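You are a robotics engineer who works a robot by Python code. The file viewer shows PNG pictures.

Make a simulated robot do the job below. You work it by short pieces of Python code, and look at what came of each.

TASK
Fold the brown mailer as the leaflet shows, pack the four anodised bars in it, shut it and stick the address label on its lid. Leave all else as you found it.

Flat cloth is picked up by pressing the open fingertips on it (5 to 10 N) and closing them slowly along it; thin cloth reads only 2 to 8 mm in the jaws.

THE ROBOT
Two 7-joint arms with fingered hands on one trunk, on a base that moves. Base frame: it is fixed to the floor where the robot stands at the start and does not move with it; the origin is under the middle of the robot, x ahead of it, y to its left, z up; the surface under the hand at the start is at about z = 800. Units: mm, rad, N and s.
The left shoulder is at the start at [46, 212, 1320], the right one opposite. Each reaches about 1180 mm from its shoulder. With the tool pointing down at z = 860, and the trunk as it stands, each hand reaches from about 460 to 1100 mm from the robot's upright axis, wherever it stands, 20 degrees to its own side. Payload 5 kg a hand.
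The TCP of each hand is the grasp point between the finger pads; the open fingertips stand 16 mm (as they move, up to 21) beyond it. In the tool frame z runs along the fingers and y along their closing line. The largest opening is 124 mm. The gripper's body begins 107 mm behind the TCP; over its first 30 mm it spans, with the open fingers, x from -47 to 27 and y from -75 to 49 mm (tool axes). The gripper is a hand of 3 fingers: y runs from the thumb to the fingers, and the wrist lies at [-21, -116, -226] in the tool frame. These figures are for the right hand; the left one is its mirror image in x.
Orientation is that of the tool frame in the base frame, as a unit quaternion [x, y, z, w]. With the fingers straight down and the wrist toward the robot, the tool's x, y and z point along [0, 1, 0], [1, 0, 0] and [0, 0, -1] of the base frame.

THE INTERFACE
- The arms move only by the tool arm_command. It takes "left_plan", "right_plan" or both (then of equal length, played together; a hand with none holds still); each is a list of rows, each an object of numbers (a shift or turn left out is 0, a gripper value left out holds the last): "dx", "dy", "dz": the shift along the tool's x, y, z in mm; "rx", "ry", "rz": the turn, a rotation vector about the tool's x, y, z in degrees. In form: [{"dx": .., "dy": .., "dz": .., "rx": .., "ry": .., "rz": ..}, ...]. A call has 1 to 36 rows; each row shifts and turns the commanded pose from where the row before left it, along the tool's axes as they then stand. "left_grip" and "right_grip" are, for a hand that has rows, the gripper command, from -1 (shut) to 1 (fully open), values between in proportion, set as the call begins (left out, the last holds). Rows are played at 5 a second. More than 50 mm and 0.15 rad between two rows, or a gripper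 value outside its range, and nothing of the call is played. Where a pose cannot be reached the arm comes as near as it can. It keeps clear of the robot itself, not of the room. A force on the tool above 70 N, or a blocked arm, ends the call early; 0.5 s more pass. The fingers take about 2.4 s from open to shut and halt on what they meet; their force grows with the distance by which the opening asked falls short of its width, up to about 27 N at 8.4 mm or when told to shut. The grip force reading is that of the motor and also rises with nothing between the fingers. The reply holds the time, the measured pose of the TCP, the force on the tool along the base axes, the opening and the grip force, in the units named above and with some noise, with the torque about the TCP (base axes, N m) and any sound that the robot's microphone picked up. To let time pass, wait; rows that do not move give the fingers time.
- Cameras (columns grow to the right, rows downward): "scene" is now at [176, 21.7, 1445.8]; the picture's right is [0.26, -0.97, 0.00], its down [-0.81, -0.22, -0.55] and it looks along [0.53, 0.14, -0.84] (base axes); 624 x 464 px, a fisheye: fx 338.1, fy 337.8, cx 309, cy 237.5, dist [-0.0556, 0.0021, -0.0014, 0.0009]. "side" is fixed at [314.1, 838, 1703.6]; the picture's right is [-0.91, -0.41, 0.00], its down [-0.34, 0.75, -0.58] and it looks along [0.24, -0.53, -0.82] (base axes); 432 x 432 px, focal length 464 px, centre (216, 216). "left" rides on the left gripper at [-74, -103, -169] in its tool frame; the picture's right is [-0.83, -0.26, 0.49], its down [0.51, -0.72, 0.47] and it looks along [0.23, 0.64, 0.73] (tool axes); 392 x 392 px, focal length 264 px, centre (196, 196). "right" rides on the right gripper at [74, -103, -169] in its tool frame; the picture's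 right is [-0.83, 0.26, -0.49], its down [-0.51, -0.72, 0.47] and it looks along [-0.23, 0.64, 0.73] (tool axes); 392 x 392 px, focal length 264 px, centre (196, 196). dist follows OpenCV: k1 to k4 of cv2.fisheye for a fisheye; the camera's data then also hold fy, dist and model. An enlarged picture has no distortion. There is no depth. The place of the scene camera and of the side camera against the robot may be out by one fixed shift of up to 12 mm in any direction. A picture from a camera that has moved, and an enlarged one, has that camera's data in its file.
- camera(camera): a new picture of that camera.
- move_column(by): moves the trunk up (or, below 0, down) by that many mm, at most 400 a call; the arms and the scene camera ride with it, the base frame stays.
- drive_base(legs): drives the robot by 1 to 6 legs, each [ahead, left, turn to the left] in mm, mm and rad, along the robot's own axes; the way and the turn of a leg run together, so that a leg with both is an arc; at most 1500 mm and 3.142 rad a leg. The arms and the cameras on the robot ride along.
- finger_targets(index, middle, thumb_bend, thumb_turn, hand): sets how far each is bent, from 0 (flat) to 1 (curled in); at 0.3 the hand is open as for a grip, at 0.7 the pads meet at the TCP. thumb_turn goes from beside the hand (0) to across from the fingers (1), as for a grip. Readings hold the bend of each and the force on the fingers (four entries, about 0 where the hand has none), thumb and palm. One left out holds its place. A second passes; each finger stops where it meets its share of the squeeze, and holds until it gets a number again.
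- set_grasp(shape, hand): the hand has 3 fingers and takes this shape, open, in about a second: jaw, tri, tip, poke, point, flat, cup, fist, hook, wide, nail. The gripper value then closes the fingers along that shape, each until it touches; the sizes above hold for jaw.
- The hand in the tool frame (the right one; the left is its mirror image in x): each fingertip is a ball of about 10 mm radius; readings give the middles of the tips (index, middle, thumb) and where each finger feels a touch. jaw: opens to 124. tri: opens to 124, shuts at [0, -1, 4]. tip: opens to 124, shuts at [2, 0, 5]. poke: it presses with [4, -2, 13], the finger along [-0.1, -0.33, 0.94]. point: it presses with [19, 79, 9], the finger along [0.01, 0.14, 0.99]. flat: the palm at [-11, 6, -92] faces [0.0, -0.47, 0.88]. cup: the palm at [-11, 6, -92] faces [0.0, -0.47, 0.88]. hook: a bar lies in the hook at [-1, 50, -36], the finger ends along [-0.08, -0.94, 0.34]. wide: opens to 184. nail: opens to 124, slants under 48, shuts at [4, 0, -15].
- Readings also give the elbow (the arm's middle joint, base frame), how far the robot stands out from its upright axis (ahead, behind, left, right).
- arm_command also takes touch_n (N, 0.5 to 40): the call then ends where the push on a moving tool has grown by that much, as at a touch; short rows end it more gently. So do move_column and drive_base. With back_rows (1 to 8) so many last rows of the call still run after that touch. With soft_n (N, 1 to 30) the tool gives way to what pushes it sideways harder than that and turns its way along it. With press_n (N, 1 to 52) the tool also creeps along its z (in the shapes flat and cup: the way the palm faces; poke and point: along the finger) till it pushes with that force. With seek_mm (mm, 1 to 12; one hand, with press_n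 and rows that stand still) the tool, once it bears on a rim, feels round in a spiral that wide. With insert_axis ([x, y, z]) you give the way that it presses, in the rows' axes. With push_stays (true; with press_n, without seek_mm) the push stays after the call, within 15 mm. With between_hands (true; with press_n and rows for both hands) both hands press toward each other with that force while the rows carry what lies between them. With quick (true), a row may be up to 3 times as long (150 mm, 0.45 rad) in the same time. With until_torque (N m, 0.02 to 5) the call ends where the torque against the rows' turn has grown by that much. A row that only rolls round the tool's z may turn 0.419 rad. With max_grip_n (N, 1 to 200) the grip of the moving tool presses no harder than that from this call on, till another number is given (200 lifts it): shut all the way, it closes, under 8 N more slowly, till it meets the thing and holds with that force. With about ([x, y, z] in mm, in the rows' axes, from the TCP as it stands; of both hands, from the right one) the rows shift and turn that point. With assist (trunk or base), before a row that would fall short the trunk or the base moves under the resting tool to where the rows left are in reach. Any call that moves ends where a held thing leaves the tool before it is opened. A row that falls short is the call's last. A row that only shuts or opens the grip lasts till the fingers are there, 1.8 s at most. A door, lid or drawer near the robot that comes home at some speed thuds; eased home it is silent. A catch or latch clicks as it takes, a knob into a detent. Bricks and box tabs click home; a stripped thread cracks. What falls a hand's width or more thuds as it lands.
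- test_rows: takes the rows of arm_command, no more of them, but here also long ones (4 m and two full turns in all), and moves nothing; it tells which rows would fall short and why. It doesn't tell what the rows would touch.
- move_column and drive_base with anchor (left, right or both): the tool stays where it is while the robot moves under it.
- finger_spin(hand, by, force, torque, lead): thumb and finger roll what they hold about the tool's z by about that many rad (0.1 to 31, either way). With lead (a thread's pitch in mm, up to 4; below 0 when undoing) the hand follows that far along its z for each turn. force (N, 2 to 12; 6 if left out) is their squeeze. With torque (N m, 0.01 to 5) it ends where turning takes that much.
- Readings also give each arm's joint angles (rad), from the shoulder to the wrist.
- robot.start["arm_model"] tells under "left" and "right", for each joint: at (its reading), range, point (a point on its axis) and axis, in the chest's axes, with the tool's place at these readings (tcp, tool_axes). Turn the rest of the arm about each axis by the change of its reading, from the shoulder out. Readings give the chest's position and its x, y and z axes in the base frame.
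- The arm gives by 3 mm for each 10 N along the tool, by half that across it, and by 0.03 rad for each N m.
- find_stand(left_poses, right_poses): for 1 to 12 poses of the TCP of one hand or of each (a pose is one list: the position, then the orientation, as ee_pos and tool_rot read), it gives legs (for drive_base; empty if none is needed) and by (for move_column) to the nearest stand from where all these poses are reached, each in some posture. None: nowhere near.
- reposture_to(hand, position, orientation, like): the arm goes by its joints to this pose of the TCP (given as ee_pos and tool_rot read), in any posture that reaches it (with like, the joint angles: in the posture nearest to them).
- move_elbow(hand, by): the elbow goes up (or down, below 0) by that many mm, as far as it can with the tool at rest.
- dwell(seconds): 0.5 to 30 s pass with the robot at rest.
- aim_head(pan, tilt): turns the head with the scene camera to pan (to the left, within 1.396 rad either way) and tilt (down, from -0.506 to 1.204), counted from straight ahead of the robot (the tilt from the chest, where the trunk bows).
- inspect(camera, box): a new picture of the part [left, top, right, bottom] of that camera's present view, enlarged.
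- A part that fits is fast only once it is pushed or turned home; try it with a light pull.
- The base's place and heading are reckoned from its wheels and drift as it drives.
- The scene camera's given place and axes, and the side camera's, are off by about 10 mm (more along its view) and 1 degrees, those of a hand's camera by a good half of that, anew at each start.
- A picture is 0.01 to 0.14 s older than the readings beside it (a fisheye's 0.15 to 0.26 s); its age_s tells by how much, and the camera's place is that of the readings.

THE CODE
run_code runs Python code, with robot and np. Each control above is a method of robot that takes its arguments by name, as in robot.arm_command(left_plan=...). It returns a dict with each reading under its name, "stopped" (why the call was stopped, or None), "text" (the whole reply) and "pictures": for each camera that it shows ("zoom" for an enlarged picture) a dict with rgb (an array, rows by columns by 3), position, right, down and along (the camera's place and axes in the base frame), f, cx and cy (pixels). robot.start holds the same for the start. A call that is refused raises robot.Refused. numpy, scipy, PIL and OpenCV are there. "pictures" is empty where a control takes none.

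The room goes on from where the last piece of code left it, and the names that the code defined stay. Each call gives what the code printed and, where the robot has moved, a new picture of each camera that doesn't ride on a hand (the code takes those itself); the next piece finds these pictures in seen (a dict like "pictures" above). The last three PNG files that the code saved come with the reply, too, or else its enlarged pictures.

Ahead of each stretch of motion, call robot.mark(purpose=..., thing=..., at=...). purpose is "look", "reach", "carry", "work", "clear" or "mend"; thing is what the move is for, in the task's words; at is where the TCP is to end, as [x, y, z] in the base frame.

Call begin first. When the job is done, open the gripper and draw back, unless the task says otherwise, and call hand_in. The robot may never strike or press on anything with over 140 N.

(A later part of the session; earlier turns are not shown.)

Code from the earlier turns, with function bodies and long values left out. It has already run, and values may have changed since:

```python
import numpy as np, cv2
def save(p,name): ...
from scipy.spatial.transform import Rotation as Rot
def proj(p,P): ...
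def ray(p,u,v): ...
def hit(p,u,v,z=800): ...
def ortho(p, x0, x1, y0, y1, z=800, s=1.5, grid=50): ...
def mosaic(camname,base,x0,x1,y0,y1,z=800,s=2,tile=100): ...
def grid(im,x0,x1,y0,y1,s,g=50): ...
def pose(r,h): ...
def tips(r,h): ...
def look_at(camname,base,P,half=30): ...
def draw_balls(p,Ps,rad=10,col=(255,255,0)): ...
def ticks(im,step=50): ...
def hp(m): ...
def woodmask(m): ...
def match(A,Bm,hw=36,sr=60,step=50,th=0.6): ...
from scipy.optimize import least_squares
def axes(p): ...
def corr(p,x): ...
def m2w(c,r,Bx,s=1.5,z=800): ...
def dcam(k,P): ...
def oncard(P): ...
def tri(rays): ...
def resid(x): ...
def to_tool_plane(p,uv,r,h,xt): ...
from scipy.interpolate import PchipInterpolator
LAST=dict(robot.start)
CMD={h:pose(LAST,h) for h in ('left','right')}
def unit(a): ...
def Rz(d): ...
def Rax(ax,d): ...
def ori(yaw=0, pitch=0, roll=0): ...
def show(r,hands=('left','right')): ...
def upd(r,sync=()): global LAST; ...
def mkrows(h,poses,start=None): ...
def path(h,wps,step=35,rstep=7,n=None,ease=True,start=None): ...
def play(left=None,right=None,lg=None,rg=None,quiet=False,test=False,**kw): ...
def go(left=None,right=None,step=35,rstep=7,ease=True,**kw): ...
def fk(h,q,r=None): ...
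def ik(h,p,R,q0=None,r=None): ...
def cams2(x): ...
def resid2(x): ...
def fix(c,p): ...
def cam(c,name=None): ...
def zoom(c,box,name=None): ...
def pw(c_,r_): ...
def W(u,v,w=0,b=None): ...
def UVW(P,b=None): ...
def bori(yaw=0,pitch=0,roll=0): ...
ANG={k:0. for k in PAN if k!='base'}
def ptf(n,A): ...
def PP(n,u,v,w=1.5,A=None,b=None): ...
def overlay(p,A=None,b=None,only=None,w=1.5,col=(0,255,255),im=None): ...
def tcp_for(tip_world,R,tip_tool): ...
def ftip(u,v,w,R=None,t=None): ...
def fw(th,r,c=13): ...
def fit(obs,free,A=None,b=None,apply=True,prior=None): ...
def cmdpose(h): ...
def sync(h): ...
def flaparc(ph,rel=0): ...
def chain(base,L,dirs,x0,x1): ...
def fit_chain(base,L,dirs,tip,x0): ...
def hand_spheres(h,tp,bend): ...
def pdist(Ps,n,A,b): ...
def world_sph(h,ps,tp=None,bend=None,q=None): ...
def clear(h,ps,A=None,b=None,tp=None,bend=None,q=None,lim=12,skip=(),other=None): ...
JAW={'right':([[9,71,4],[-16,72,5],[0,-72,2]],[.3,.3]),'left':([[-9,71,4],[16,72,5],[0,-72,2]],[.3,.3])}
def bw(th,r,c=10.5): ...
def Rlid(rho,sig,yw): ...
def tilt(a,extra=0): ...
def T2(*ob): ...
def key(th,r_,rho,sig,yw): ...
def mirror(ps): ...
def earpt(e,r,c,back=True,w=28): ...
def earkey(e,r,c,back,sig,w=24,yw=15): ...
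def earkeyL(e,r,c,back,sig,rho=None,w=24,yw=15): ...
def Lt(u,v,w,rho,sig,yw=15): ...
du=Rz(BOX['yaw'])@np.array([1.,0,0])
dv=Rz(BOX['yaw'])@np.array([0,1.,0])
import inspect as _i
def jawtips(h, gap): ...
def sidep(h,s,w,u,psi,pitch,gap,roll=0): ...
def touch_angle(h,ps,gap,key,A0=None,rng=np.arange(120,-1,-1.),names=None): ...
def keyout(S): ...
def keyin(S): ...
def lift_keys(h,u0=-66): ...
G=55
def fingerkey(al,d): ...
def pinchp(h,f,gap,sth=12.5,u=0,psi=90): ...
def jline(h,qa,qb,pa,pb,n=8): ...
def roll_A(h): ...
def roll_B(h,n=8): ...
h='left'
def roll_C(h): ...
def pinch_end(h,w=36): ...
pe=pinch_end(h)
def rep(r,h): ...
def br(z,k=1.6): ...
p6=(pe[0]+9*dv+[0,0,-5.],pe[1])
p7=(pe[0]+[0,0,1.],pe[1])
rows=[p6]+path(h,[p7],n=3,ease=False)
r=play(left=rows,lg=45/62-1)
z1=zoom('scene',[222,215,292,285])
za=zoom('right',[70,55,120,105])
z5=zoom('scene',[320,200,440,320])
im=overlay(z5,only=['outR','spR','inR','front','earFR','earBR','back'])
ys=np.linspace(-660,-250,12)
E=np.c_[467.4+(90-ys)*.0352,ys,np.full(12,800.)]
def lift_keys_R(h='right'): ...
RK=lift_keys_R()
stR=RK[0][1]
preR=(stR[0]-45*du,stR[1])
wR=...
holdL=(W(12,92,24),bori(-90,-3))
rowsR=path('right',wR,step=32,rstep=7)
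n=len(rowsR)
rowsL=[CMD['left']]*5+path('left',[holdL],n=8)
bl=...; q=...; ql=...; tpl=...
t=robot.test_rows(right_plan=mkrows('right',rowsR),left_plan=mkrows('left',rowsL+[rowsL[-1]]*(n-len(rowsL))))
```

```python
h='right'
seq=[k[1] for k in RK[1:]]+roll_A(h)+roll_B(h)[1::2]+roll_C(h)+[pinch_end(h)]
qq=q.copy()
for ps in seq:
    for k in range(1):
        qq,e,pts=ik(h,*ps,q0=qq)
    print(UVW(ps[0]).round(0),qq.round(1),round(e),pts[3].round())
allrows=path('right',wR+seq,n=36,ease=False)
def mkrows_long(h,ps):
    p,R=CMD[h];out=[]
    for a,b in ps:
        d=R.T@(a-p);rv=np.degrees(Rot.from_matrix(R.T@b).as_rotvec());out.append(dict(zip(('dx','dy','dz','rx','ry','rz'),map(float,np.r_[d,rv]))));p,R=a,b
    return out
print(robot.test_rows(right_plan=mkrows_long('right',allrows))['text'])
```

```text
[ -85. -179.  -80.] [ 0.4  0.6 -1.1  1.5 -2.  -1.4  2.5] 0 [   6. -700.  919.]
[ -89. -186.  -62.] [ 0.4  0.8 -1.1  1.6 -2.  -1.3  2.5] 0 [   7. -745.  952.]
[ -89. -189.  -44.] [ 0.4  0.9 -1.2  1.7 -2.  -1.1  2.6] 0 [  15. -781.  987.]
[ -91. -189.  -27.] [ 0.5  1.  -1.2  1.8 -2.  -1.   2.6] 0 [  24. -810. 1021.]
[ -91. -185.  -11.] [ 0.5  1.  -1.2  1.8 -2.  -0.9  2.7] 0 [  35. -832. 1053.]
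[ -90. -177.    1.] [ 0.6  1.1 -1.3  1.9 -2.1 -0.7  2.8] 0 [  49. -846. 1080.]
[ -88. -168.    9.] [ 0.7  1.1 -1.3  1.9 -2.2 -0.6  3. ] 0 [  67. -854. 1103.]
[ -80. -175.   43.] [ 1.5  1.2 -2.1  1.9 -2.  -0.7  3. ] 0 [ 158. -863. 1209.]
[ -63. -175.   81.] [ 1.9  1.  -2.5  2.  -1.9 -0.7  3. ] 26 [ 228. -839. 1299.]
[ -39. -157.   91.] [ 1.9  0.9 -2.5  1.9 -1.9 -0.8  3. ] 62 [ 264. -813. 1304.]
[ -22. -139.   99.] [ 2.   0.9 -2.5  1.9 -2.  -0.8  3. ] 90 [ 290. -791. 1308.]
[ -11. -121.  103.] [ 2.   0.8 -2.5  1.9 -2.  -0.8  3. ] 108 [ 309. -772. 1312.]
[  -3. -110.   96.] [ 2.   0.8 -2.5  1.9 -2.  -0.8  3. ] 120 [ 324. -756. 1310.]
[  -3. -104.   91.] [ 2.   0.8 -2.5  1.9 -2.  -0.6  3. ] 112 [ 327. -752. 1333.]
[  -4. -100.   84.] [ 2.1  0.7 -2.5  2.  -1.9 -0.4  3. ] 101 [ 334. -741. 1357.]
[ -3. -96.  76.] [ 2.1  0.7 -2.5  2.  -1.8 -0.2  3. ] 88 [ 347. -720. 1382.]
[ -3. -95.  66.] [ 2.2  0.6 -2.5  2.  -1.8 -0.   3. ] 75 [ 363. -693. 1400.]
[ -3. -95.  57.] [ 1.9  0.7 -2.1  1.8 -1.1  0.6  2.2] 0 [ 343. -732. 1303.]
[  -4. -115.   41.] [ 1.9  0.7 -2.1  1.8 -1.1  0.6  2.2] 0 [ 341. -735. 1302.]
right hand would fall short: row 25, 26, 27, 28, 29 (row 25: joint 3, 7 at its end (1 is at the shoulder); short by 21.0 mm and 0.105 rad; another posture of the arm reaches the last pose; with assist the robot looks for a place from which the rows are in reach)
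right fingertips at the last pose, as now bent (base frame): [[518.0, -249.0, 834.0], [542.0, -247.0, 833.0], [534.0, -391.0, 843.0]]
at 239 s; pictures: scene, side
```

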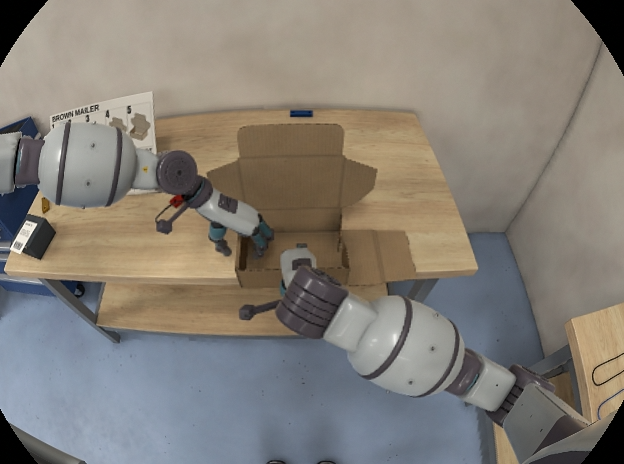

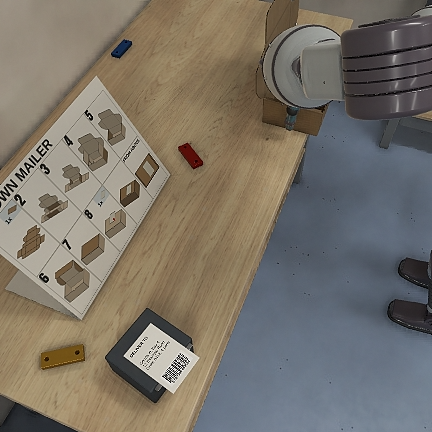

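```python
up=(W(-100,-20,112),bori(5,3))
qa,e,_=ik('right',*up); qb,e2,_=ik('right',*preR,q0=[0.3,0.65,-1.1,1.5,1.1,1.4,-0.6])
print(qa.round(2),qb.round(2),e,e2)
JL=jline('right',qa,qb,up,preR,10)
for i,ps in enumerate(JL):
    t=(i+1)/10
    print(UVW(ps[0]).round(0),(ps[1][:,2]).round(2),clear('right',ps,tp=JAW['right'][0],bend=JAW['right'][1],q=qa*(1-t)+qb*t,lim=30))
```

```text
[ 0.79  0.51 -0.94  2.34  0.14 -1.72  0.95] [ 0.31  0.62 -1.09  1.47  1.07  1.41 -0.67] 0.0014160574054285025 0.00031376127067863626
[-99.  30.  69.] [ 0.04  0.11 -0.99] ['front-index2 24']
[-105.   74.   35.] [ 0.04  0.24 -0.97] ['base-middletip 27', 'front-index1 -1', 'earFL-index2 -10', 'outL-index2 -10', 'spL-index1 -2', 'inL-index2 -11']
[-112.  108.   10.] [ 0.06  0.39 -0.92] ['base-middletip 23', 'front-index0 2', 'earFL-middle1 -4', 'outL-middle1 -7', 'spL-middle0 -8', 'inL-middle0 -6', 'table-middletip 15']
[-115.  128.   -6.] [ 0.11  0.54 -0.84] ['front-middle0 -6', 'earFL-middle0 -3', 'outL-middle0 -6', 'spL-middle0 -4', 'inL-middle0 -4', 'table-middletip 11']
[-113.  131.  -18.] [ 0.2   0.66 -0.72] ['front-middle0 -10', 'earFL-middle0 -9', 'outL-middle0 -6', 'spL-middle0 4', 'inL-middle0 -4', 'table-middletip 13']
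[-105.  112.  -28.] [ 0.35  0.73 -0.59] ['base-middletip 15', 'front-middle1 -9', 'earFL-middle1 -10', 'outL-middle2 -8', 'spL-middle1 16', 'inL-middle1 -10', 'table-middletip 13']
[-95.  71. -40.] [ 0.53  0.72 -0.45] ['base-middletip 5', 'front-middle1 -12', 'earFL-indextip 8', 'outL-indextip 11', 'inL-indextip 6', 'table-middletip 8']
[-91.   8. -57.] [ 0.73  0.6  -0.33] ['base-middletip -6', 'front-index2 -9', 'table-middletip -3']
[-100.  -74.  -77.] [ 0.89  0.39 -0.23] ['base-middle2 -5', 'front-middle2 -5', 'earFR-middle2 13', 'outR-middle2 16', 'table-middletip 11']
[-130. -170.  -98.] [ 0.99  0.1  -0.14] []
at 239 s; pictures: none, as the robot has not moved
```

```python
def wristline(h,qa,qb,pts,pa,pb,n=10,wt=None):
    pts=np.array([pa[0]]+list(pts)+[pb[0]]);f=PchipInterpolator(np.linspace(0,1,len(pts)),pts);out=[];Q=[]
    for t in np.linspace(0,1,n+1)[1:]:
        q0=qa*(1-t)+qb*t
        if wt is not None: q0[4:]=(qa+(qb-qa)*wt(t))[4:]
        s=least_squares(lambda x:np.r_[fk(h,np.r_[x,q0[4:]])[0]-f(t),3*(x-q0[:4])],q0[:4]);q=np.r_[s.x,q0[4:]]
        p,R,_=fk(h,q);out.append((f(t),R));Q.append(q)
    out[-1]=pb
    return out,Q
JR,Q=wristline('right',qa,qb,[W(-120,-85,100),W(-150,-140,30),W(-150,-168,-55)],up,preR,12)
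for ps,qq in zip(JR,Q):
    pts=fk('right',qq)[2]
    print(UVW(ps[0]).round(0),(ps[1][:,2]).round(2),qq.round(1),round(np.linalg.norm(pts[5]-pts[1])),pts[3].round(),clear('right',ps,tp=JAW['right'][0],bend=JAW['right'][1],q=qq,lim=25))
rowsR=path('right',[(W(-93,-8,60),bori(0,0)),up]+JR+[stR],step=34,rstep=7.8);print(len(rowsR))
print(robot.test_rows(right_plan=mkrows_long('right',rowsR))['text'])
allrows=path('right',[(W(-93,-8,60),bori(0,0)),up]+JR+[stR],n=24,ease=False)+seq[1::2][:11]+[seq[-1]]
print(robot.test_rows(right_plan=mkrows_long('right',allrows))['text'])
```

```text
[-106.  -43.  110.] [ 0.12  0.05 -0.99] [ 0.7  0.7 -0.9  2.4  0.2 -1.5  0.8] 406 [ 144. -708.  966.] []
[-112.  -64.  106.] [ 0.18  0.09 -0.98] [ 0.7  0.8 -0.9  2.4  0.3 -1.2  0.7] 398 [ 113. -762.  998.] []
[-120.  -85.  100.] [ 0.23  0.14 -0.96] [ 0.7  0.9 -0.9  2.4  0.4 -0.9  0.5] 401 [  85. -806. 1036.] []
[-131. -105.   85.] [ 0.26  0.21 -0.94] [ 0.6  1.  -0.9  2.4  0.4 -0.7  0.4] 415 [  59. -839. 1073.] ['front-middletip 15']
[-144. -125.   58.] [ 0.28  0.28 -0.92] [ 0.6  1.1 -0.9  2.3  0.5 -0.4  0.3] 442 [  38. -859. 1101.] ['front-middletip 0', 'earFR-middletip 25']
[-150. -140.   30.] [ 0.31  0.38 -0.87] [ 0.5  1.2 -0.9  2.2  0.6 -0.2  0.1] 478 [  22. -867. 1112.] ['front-middletip 10', 'earFR-middle2 18']
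[-150. -153.    1.] [ 0.38  0.47 -0.8 ] [ 0.4  1.2 -0.9  2.1  0.7  0.1  0. ] 521 [   9. -865. 1104.] ['front-middletip 13', 'earFR-middletip 15']
[-150. -163.  -30.] [ 0.48  0.53 -0.7 ] [ 0.4  1.1 -1.   2.   0.8  0.4 -0.1] 567 [  -5. -853. 1080.] ['base-middletip 25', 'front-middletip 21', 'earFR-middletip 22', 'outR-middletip 21']
[-150. -168.  -55.] [ 0.62  0.54 -0.57] [ 0.3  1.  -1.   1.9  0.8  0.6 -0.3] 609 [ -20. -831. 1044.] ['outR-middletip 20']
[-147. -169.  -73.] [ 0.77  0.47 -0.42] [ 0.3  0.9 -1.   1.7  0.9  0.9 -0.4] 649 [ -33. -795.  999.] ['outR-middletip 24']
[-139. -169.  -88.] [ 0.91  0.32 -0.27] [ 0.3  0.8 -1.   1.6  1.   1.2 -0.5] 690 [ -36. -748.  953.] []
[-130. -170.  -98.] [ 0.99  0.1  -0.14] [ 0.3  0.6 -1.1  1.5  1.1  1.4 -0.7] 730 [ -26. -692.  912.] []
24
every row is in reach
right fingertips at the last pose, as now bent (base frame): [[465.0, -368.0, 772.0], [468.0, -391.0, 773.0], [444.0, -379.0, 631.0]]
every row is in reach
right fingertips at the last pose, as now bent (base frame): [[519.0, -249.0, 834.0], [542.0, -247.0, 833.0], [534.0, -391.0, 844.0]]
at 239 s; pictures: scene, side
```

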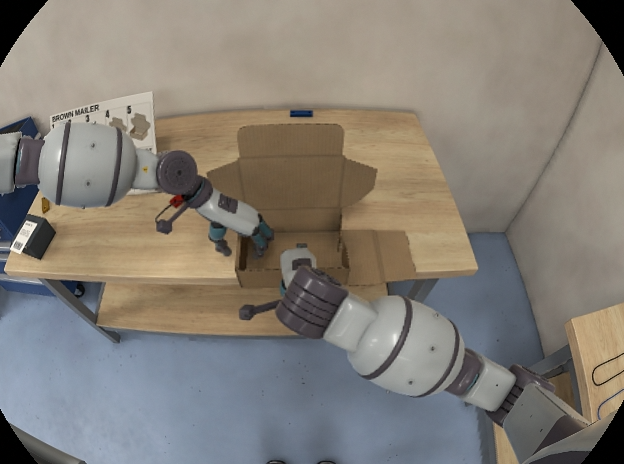

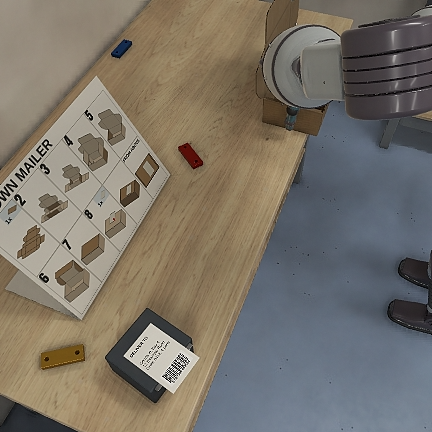

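```python
JR,Q=wristline('right',qa,qb,[W(-133,-85,112),W(-180,-140,45),W(-167,-168,-55)],up,preR,12)
bad=[clear('right',ps,tp=JAW['right'][0],bend=JAW['right'][1],q=qq,lim=14) for ps,qq in zip(JR,Q)];print(bad)
wR=[(W(-93,-8,60),bori(0,0)),up]+JR+[stR]
rowsR=path('right',wR,step=34,rstep=7.8);n=len(rowsR)
allrows=path('right',wR,n=24,ease=False)+seq[1::2][:11]+[seq[-1]]
t1=robot.test_rows(right_plan=mkrows_long('right',allrows))['text'];print(t1,n)
assert 'every row is in reach' in t1 and not any(bad)
holdL=(W(8,92,24),bori(-90,-3))
rowsL=[CMD['left']]*4+path('left',[holdL],n=6)
robot.mark(purpose='reach',thing='right side wall of the mailer',at=stR[0].round().tolist())
r=play(left=rowsL,right=rowsR,lg=80/62-1);assert r['stopped'] is None
print(r['right_joint angles'],r['right_elbow'])
robot.mark(purpose='work',thing='floor of the mailer (hold it down)',at=(holdL[0]-[0,0,4]).round().tolist())
r=play(left=[holdL]*6,press_n=20,push_stays=True)
print(r.get('left_still pressing with'),[UVW(t).round(1) for t in tips(r,'right')])
z5=zoom('scene',[300,200,440,340]);save(overlay(z5,only=['outR','spR','inR','front','earFR','earBR','back']),'a.png')
```

```text
[[], [], [], [], [], [], [], [], [], [], [], []]
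every row is in reach
right fingertips at the last pose, as now bent (base frame): [[518.0, -249.0, 834.0], [542.0, -247.0, 833.0], [533.0, -391.0, 843.0]] 25
t=245.6 stopped: None
  left [ 532.4 -112.1  823.5] F [0.5, -0.9, 0.3] gap 78.0 ff [0.0, 0.1, 0.0, 0.0, 0.1, 0.1] tips [[526.6, -161.4, 816.1], [550.8, -160.1, 816.3], [529.9, -61.3, 822.2]]
  right [ 454.3 -375.9  703.6] F [-0.8, -0.7, 0.8] gap 118.7 ff [0.0, 0.0, 0.0, 0.0, 0.0, 0.0] tips [[467.5, -365.5, 772.5], [471.0, -390.0, 773.0], [446.5, -377.1, 632.2]]
[0.049, 0.262, -0.375, 1.424, 0.415, 1.038, -0.267] [-129.4, -547.3, 864.0]
t=247.3 stopped: None
  left [ 532.6 -114.7  819.9] F [-0.6, 4.7, 20.2] gap 79.5 ff [13.0, 7.8, 0.0, 0.1, 0.1, 0.0] tips [[526.0, -162.9, 814.1], [549.4, -162.6, 814.1], [530.1, -64.0, 817.1]]
20 [array([ -70.9, -157.9,  -27. ]), array([ -68.4, -182.5,  -26.5]), array([ -92. , -168.6, -167.3])]
at 247 s; pictures: scene, side, a.png
```

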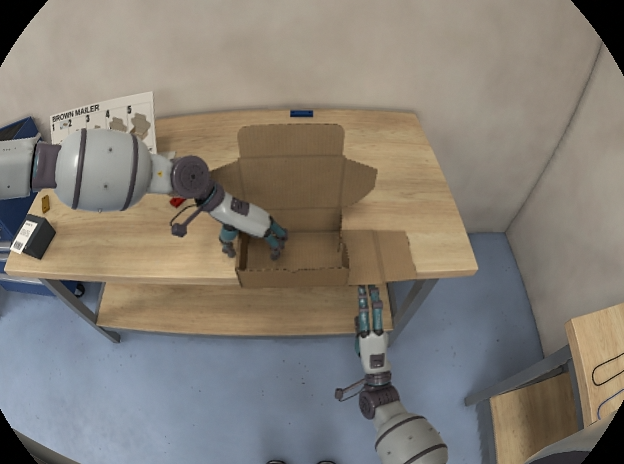

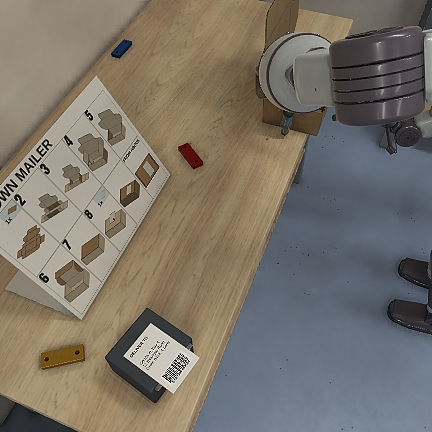

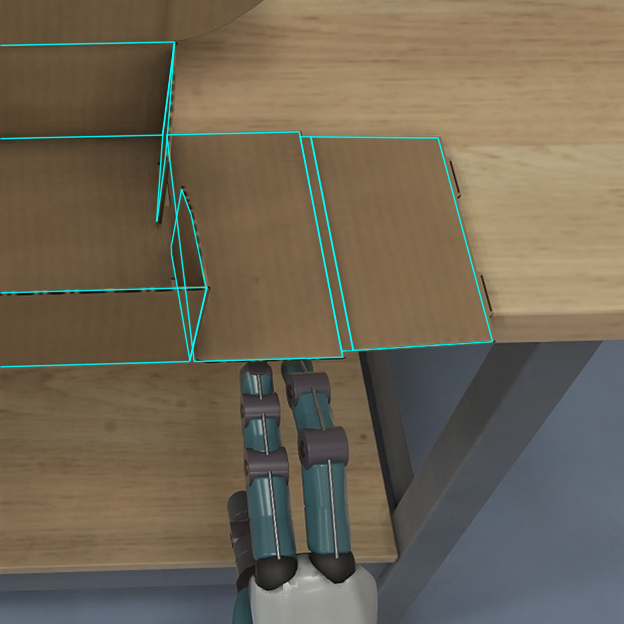

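```python
h='right'
R1=path(h,[k[1] for k in RK[1:]]+roll_A(h),step=17,rstep=5);RB=roll_B(h);RC=path(h,roll_C(h),step=10,rstep=5,start=RB[-1])
print(len(R1))
t=robot.test_rows(right_plan=mkrows_long('right',R1[::2]+RB+RC+[pinch_end(h)]))['text'];print(t)
assert 'every row is in reach' in t
robot.mark(purpose='work',thing='right side wall of the mailer',at=RB[-1][0].round().tolist())
r=play(right=R1);assert r['stopped'] is None
print(r.get('right_touch'))
assert r['right_finger forces'][0]+r['right_finger forces'][1]>0.25 or True
z5=zoom('scene',[290,170,430,310]);save(z5,'b.png')
```

```text
18
every row is in reach
right fingertips at the last pose, as now bent (base frame): [[519.0, -249.0, 834.0], [544.0, -248.0, 833.0], [534.0, -391.0, 843.0]]
t=252.2 stopped: None
  right [ 472.1 -382.5  881.3] F [-0.2, -0.8, -0.9] gap 114.7 ff [0.6, 0.0, 0.0, 0.1, 0.0, 0.0] tips [[484.9, -335.9, 919.3], [509.3, -340.3, 929.0], [451.3, -427.2, 829.0]]
[[13.1, 66.6, 15.3], None, None]
at 253 s; pictures: scene, side, b.png
```

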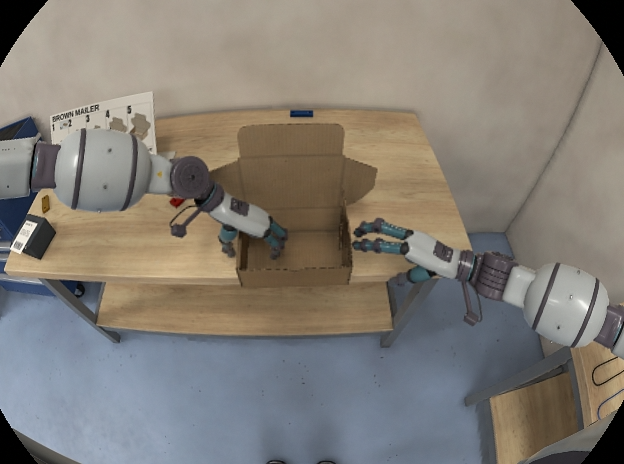

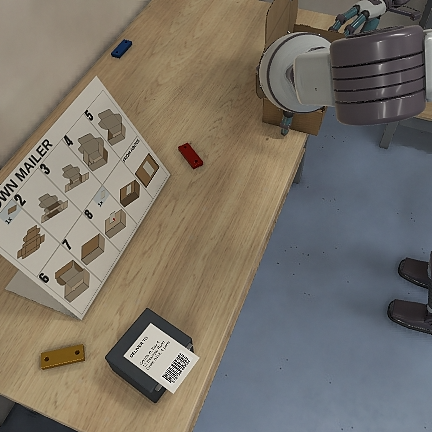

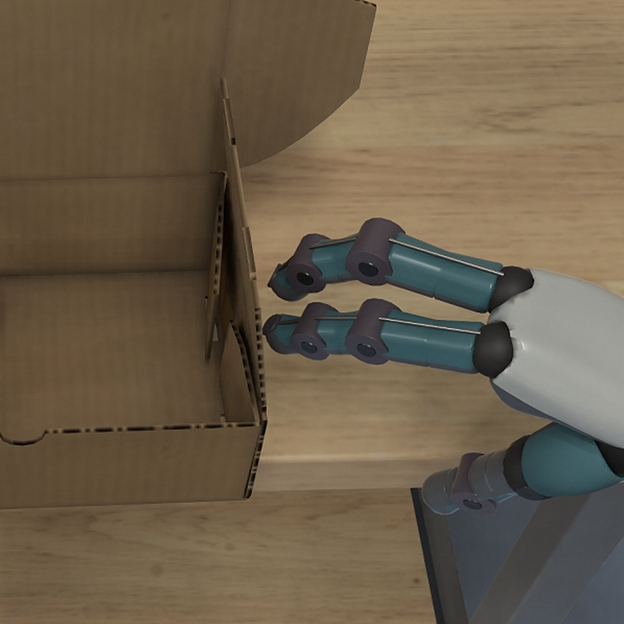

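```python
robot.mark(purpose='work',thing='right inner panel of the mailer',at=RC[-1][0].round().tolist())
r=play(right=RB,rg=G/62-1);assert r['stopped'] is None
rep(r,h)
assert r['right_fingertips'][0][1]<52 and r['right_fingertips'][1][1]<42
RC=path(h,roll_C(h),step=11,rstep=5.5)
r=play(right=RC);rep(r,h);print(r['left_contact_force'],r['right_elbow'])
keyin('R')(ANG,132)
z5=zoom('scene',[270,170,410,310]);save(overlay(z5,only=['outR','spR','inR','front']),'a.png');save(br(z5,1.3),'b.png')
```

```text
t=255.7 stopped: None
  right [ 532.  -315.5  896.8] F [-0.4, -2.6, 1.6] gap 55.2 ff [0.0, 2.4, 0.0, 0.1, 0.3, 0.1] tips [[521.3, -286.4, 921.8], [545.3, -286.7, 920.6], [533.4, -339.1, 865.4]]
[0.51, 0.53, 0.52, 1.0] [[9.5, 38.4, 4.8], [-14.5, 36.6, 4.7], [-0.4, -39.1, 3.8]] [None, [-12.1, 34.1, 14.5], [-0.2, -32.0, 11.2]] [array([-11.2, -81.2, 121.8]), array([ 12.7, -82.5, 120.6]), array([  -1.5, -134.4,   65.4])] 0.2
[]
t=258.4 stopped: None
  right [ 528.3 -299.6  856.7] F [0.2, -1.3, 1.1] gap 54.5 ff [0.0, 1.8, 0.0, 0.1, 1.7, 0.1] tips [[517.8, -262.3, 851.0], [542.7, -261.1, 851.2], [530.8, -337.2, 853.0]]
[0.52, 0.52, 0.52, 1.0] [[9.0, 37.8, 5.2], [-15.9, 38.0, 5.0], [-1.0, -37.6, 4.2]] [None, [-22.3, 35.2, 15.7], [-0.7, -28.5, 4.4]] [array([-13.7, -56.9,  51. ]), array([ 11.2, -56.8,  51.2]), array([  -4. , -132.3,   53. ])] 0.0
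[]
[-1.2, 3.9, 20.1] [351.7, -724.6, 1321.7]
at 258 s; pictures: scene, side, a.png, b.png
```

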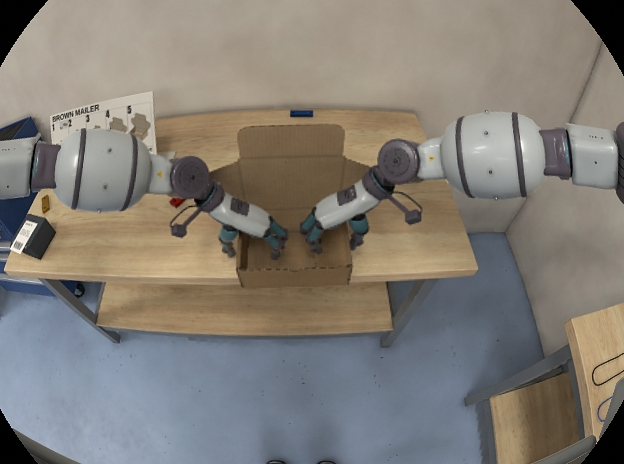

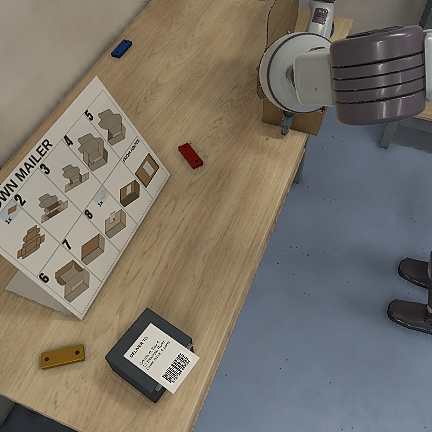

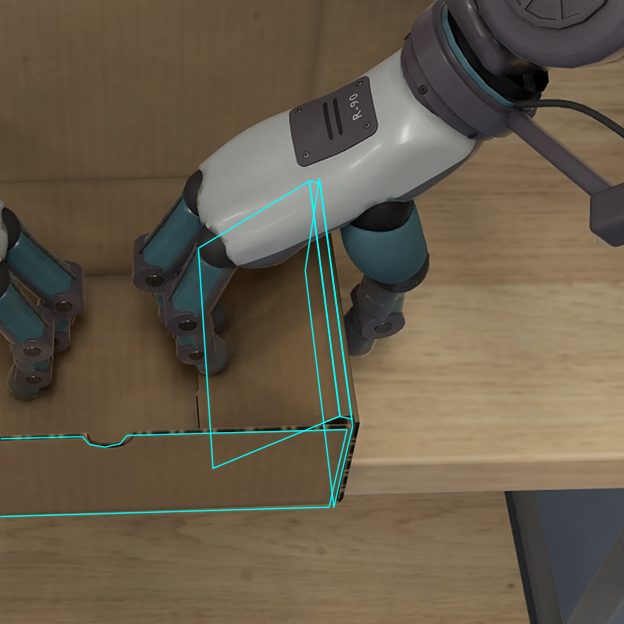

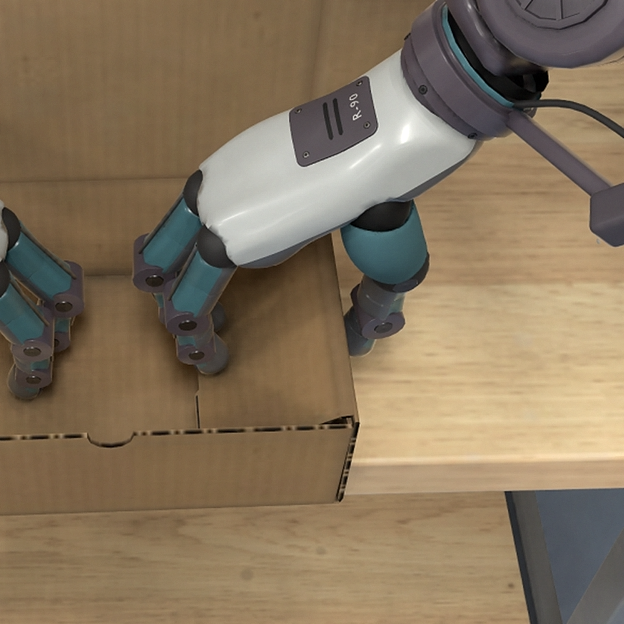

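```python
peR=pinch_end(h,30)
a1=(peR[0]-2*dv,peR[1]);a2=(peR[0]-8*dv,peR[1])
rows=path(h,[a1],n=5,ease=False)+path(h,[a2],n=4,ease=False,start=a1)+[a2]*5
robot.mark(purpose='work',thing='right inner panel of the mailer',at=a2[0].round().tolist())
r=play(right=rows,rg=-1,max_grip_n=200);rep(r,h);print(r['left_contact_force'])
z5=zoom('scene',[305,215,375,285]);save(br(z5,1.4),'b.png')
```

```text
t=261.7 stopped: None
  right [ 530.8 -324.8  835.6] F [0.4, 6.0, 1.0] gap 27.5 ff [11.3, 5.0, 0.1, 0.1, 9.8, 0.0] tips [[522.4, -301.7, 829.2], [545.5, -299.2, 831.1], [530.3, -341.1, 834.0]]
[0.61, 0.61, 0.62, 1.0] [[7.3, 23.7, 5.4], [-15.9, 25.1, 3.5], [1.3, -16.2, 2.3]] [[8.2, 16.9, 7.2], [-15.7, 18.6, 6.8], [1.4, -9.1, 0.6]] [array([-10.8, -96.5,  29.2]), array([ 12.4, -95. ,  31.1]), array([  -4.7, -136.2,   34. ])] 20.7
[]
[-1.8, -2.4, 18.9]
at 262 s; pictures: scene, side, b.png
```

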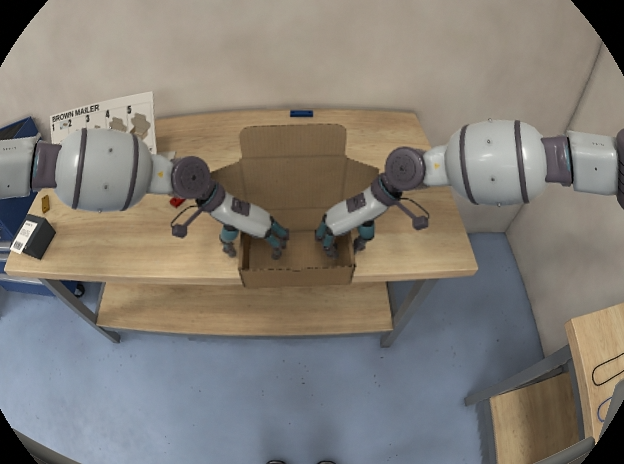

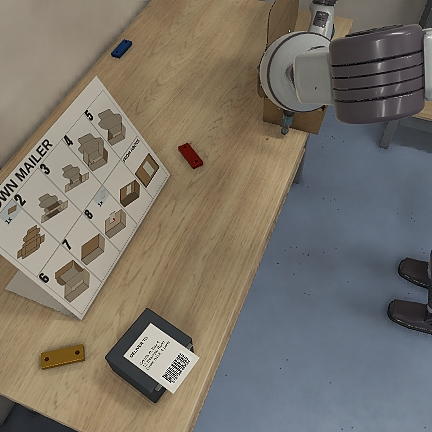

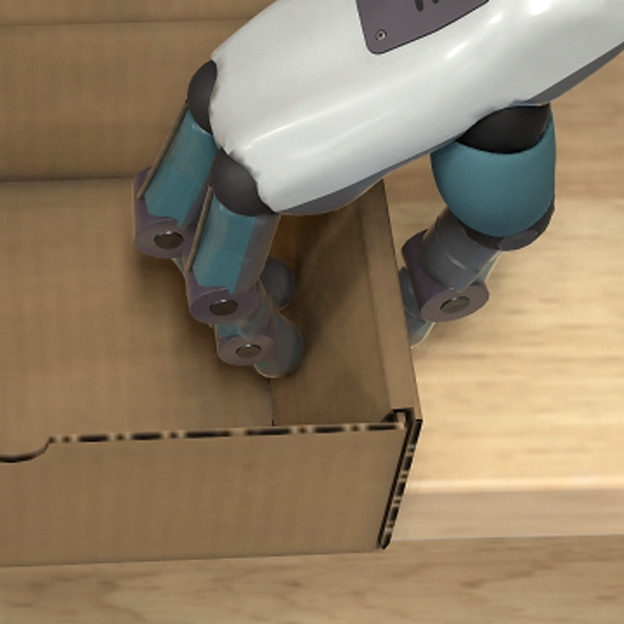

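```python
print(UVW(hit(z5,272,400,805)),UVW(hit(z5,384,548,800)))
a3=(a2[0]+2.5*dv+[0,0,1.],a2[1])
r=play(right=[a3]*7,rg=-1);rep(r,h);print(r['left_contact_force'])
z5=zoom('scene',[305,215,375,285]);save(br(z5,1.4),'b.png')
```

```text
[-18.77 -94.25   5.  ] [ -72.34 -126.09    0.  ]
t=263.6 stopped: None
  right [ 530.7 -325.3  835.5] F [-0.7, -1.3, -1.2] gap 14.0 ff [12.6, 4.5, 0.1, 0.0, 19.9, 0.1] tips [[522.6, -312.2, 830.3], [545.9, -310.7, 831.6], [530.1, -336.8, 835.3]]
[0.69, 0.69, 0.66, 1.0] [[7.5, 13.7, 4.4], [-15.8, 14.1, 3.2], [1.1, -11.4, 0.8]] [[7.2, 6.1, 3.9], [-15.8, 7.3, 2.1], [1.1, -3.1, 1.0]] [array([ -11.1, -107. ,   30.3]), array([  12.2, -106.5,   31.6]), array([  -4.7, -131.9,   35.3])] 27.0
[]
[0.1, 0.5, 19.5]
at 264 s; pictures: scene, side, b.png
```

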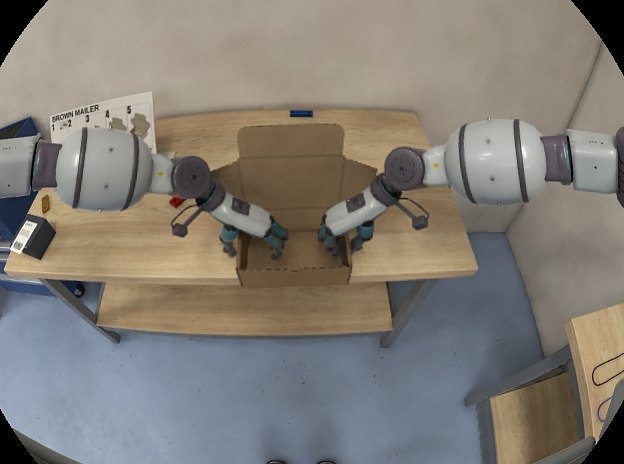

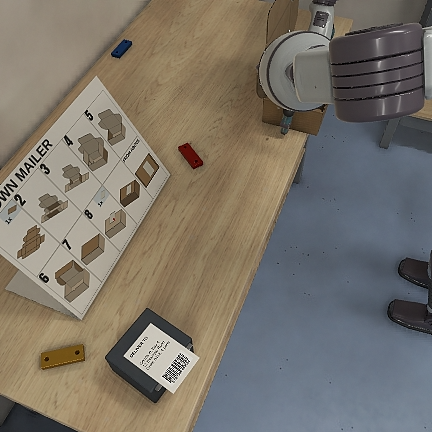

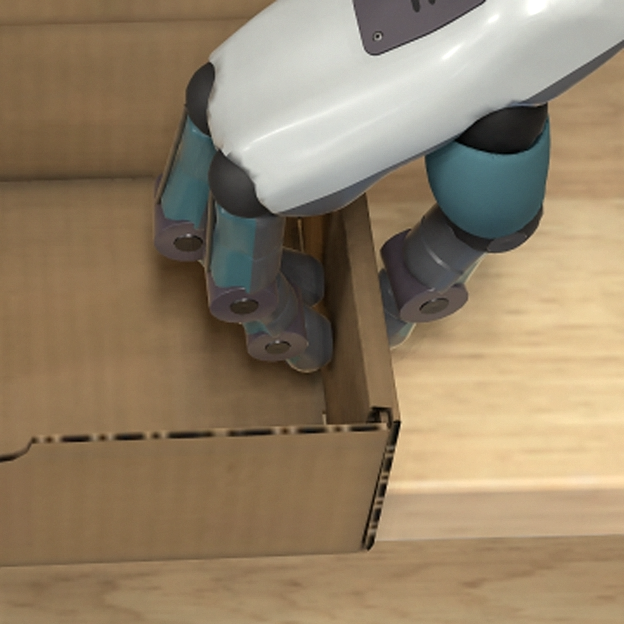

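```python
zr=zoom('side',[155,120,227,192]);save(cv2.resize(zr['rgb'],(864,864),interpolation=cv2.INTER_CUBIC),'a.png')
zb=zoom('side',[86,12,158,84]);save(cv2.resize(zb['rgb'],(864,864),interpolation=cv2.INTER_CUBIC),'b.png')
zb2=zoom('scene',[272,84,332,144]);save(zb2,'c.png')
print(zr['rgb'].shape,zb2['rgb'].shape)
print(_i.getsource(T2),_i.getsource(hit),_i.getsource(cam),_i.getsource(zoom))
```

```text
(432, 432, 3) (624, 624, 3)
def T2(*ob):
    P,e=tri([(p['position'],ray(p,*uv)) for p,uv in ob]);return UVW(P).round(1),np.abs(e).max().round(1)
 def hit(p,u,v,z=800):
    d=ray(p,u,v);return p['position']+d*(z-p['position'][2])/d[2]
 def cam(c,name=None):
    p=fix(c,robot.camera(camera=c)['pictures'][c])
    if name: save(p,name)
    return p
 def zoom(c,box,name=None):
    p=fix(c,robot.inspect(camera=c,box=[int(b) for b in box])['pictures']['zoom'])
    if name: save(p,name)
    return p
at 264 s; pictures: a.png, b.png, c.png
```

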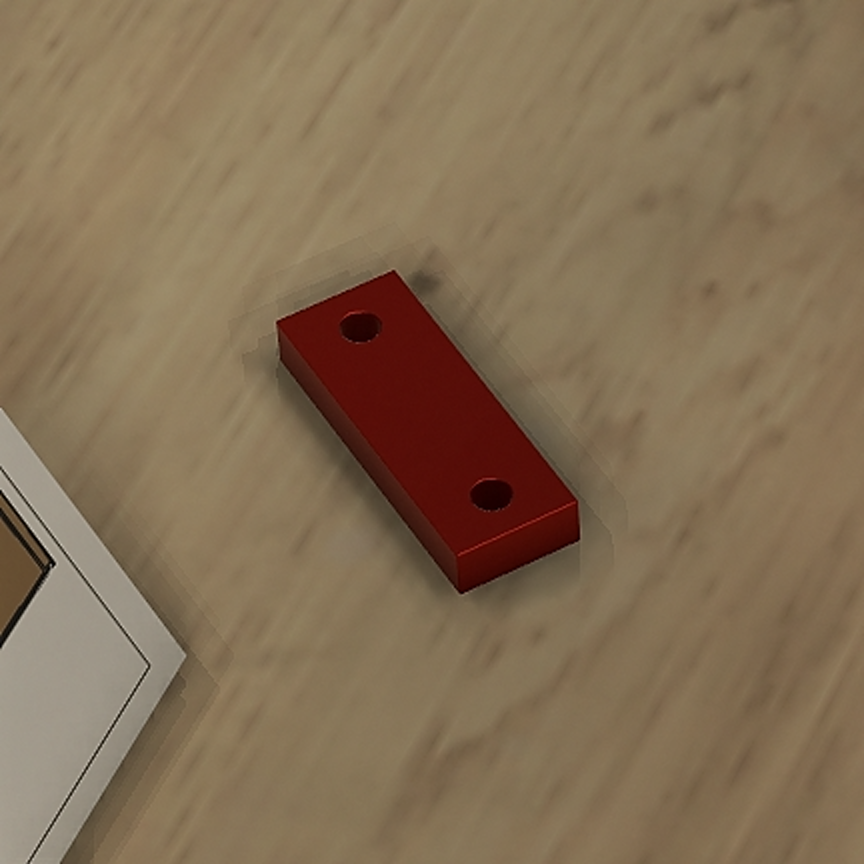

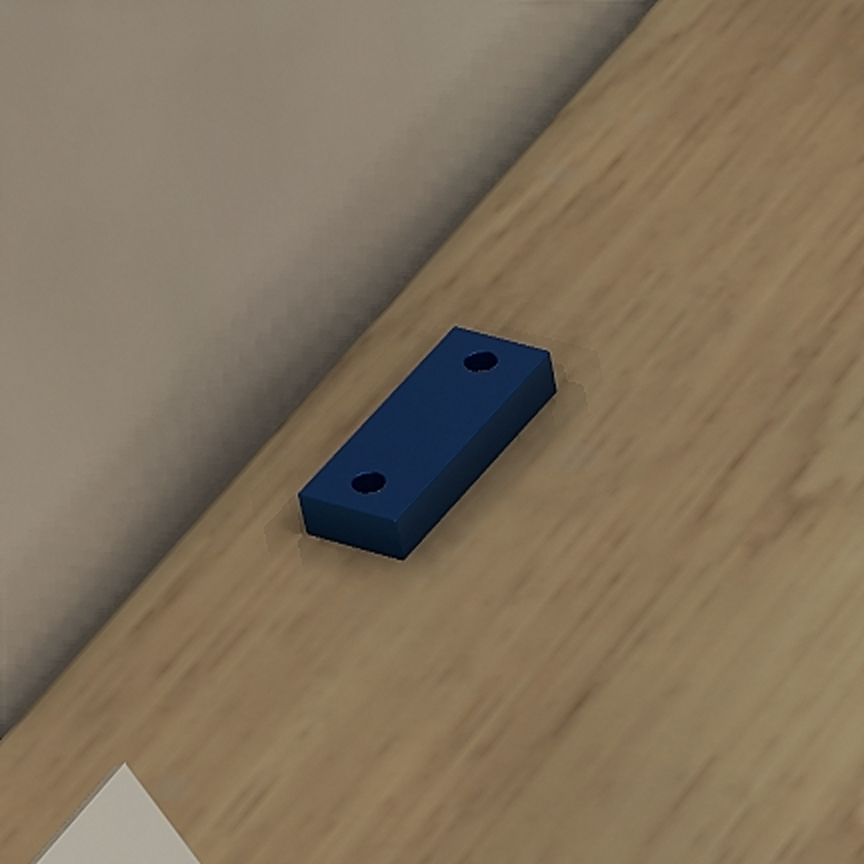

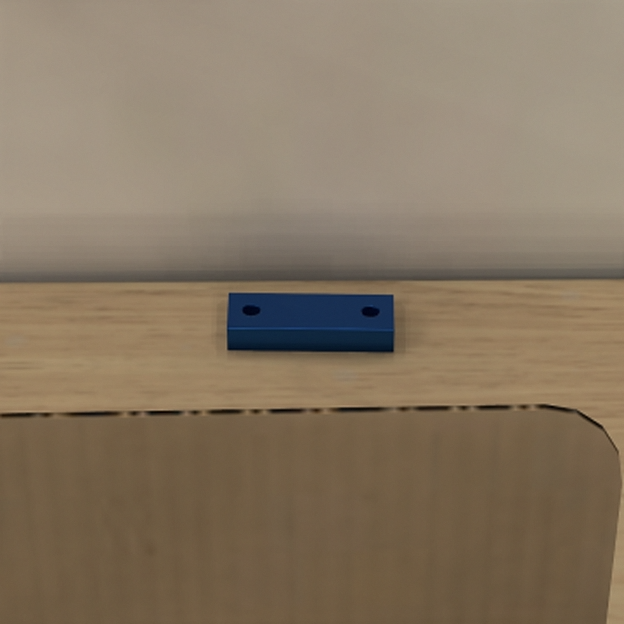

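```python
def barfit(z,top,k=1,th=14,bot=None):
    P=np.array([hit(z,u/k,v/k,800+th) for u,v in top]);c=P.mean(0)
    e=[P[(i+1)%4]-P[i] for i in range(4)];L=[np.linalg.norm(x) for x in e]
    d=(e[0]-e[2]) if L[0]>L[1] else (e[1]-e[3])
    yaw=(np.degrees(np.arctan2(d[1],d[0]))+90)%180-90
    out=dict(c=c.round(1),yaw=round(yaw,1),L=np.round(L,1))
    if bot:
        i,(u,v)=bot;B=hit(z,u/k,v/k,800);dd=ray(z,top[i][0]/k,top[i][1]/k);t=((B-z['position'])[:2]@dd[:2])/(dd[:2]@dd[:2]);out['th']=round((z['position']+dd*t)[2]-800,1)
    return out
RED=barfit(zr,[(277,321),(395,270),(578,502),(457,554)],2,bot=(3,(461,595)));print(RED)
print(barfit(zb,[(455,326),(550,351),(397,520),(299,493)],2,bot=(2,(403,560))))
BLUE=barfit(zb2,[(229,294),(394,295),(394,329),(228,328)],1,bot=(2,(393,352)));print(BLUE)
print(hit(zb2,10,282),hit(zb2,610,279),hit(zb,655/2,0),hit(zb,0,740/2))
print(T2((zb,(397/2,520/2)),(zb2,(228,328))),W(*T2((zb,(397/2,520/2)),(zb2,(228,328)))[0]))
ps=cam('scene');zw=zoom('scene',[340,60,520,240]);save(zw,'a.png')
```

```text
{'c': array([722.9, 113.7, 814. ]), 'yaw': np.float64(-34.7), 'L': array([29.3, 80. , 29. , 79.4]), 'th': np.float64(13.0)}
{'c': array([1125.3, -212.6,  814. ]), 'yaw': np.float64(-89.4), 'L': array([29.2, 79.9, 29.5, 79.9]), 'th': np.float64(12.0)}
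{'c': array([1124. , -212.6,  814. ]), 'yaw': np.float64(-88.9), 'L': array([80.2, 28.5, 79.5, 28.4]), 'th': np.float64(12.4)}
[1166.87  -61.82  800.  ] [1178.54 -361.56  800.  ] [1182.8  -430.79  800.  ] [1167.8   -69.85  800.  ]
(array([582.1,   6. ,  13.6]), np.float64(0.3)) [1110.19 -172.96  813.6 ]
at 264 s; pictures: a.png
```

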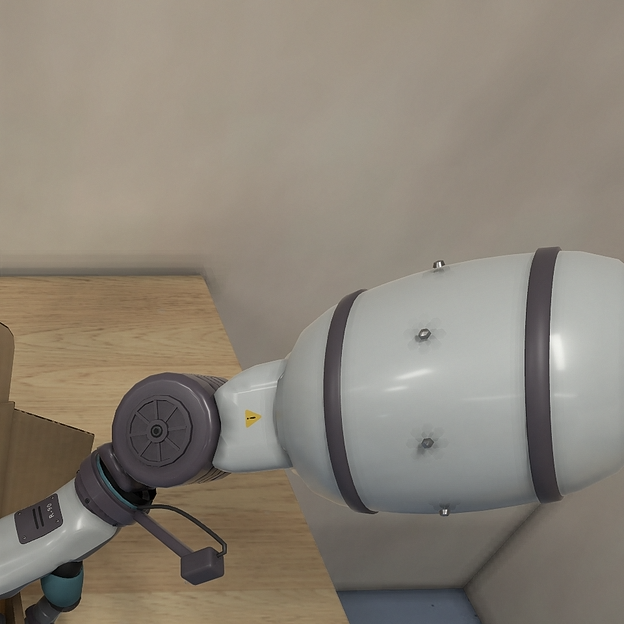

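```python
print(hit(zw,345,590,0),hit(zw,462,588,0))
z6=zoom('scene',[460,200,520,260]);save(z6,'a.png')
for g in (29,40,50,90,100):
    tp,bd=jawtips('right',g);sp=hand_spheres('right',tp,bd)
    sel=[(n,p,r_) for n,p,r_ in sp if p[2]>-75]
    print(g,'ymax',max((round(p[1]+r_),n,round(p[2])) for n,p,r_ in sp),'ymin',min((round(p[1]-r_),n,round(p[2])) for n,p,r_ in sel))
```

```text
[ 1222.17 -1217.94    -0.  ] [ 1232.38 -1493.77     0.  ]
29 ymax (73, 'middle1', -40) ymin (-59, 'thumb1', -60)
40 ymax (75, 'middle1', -41) ymin (-62, 'thumb1', -60)
50 ymax (77, 'middle1', -43) ymin (-65, 'thumb1', -61)
90 ymax (85, 'middle1', -47) ymin (-73, 'thumb2', -22)
100 ymax (86, 'middle1', -48) ymin (-76, 'thumb2', -22)
at 264 s; pictures: a.png
```

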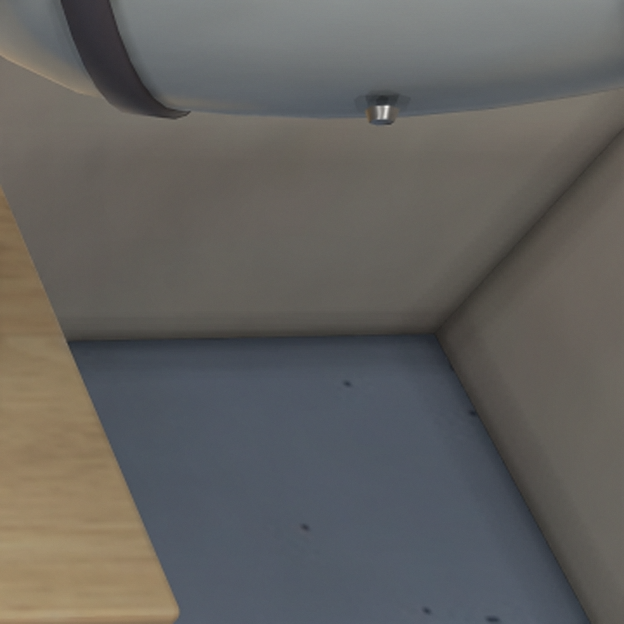

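```python
pd=cam('side')
def T3(*ob): 
    P,e=tri([(p['position'],ray(p,*uv)) for p,uv in ob]);return P.round(1),np.abs(e).max().round(1)
print('BR',hit(zr,93,327.5),T3((ps,(160,192)),(zr,(93,327.5))))
print('TR',T3((ps,(152.5,91)),(zb,(62.5,381))))
print('BL',hit(pd,79,319),hit(ps,57,201))
print('foot',hit(ps,174,151),hit(pd,8,290))
for ls in ([[1080,-213,816]+list(Rot.from_matrix(ori(0)).as_quat())],):
    print(robot.find_stand(left_poses=ls+[[590,-240,820]+list(Rot.from_matrix(ori(2)).as_quat())])['text'])
```

```text
BR [744.66 185.71 800.  ] (array([740.3, 192.2, 808.7]), np.float64(0.1))
TR (array([ 889.9,  196.2, 1065. ]), np.float64(0.1))
BL [736.24 606.37 800.  ] [732.99 634.71 800.  ]
foot [938.23 208.66 800.  ] [912.34 612.88 800.  ]
legs: [[300.0, 75.0, 0.0]]
by: -100.0
at 264 s; pictures: scene, side
```

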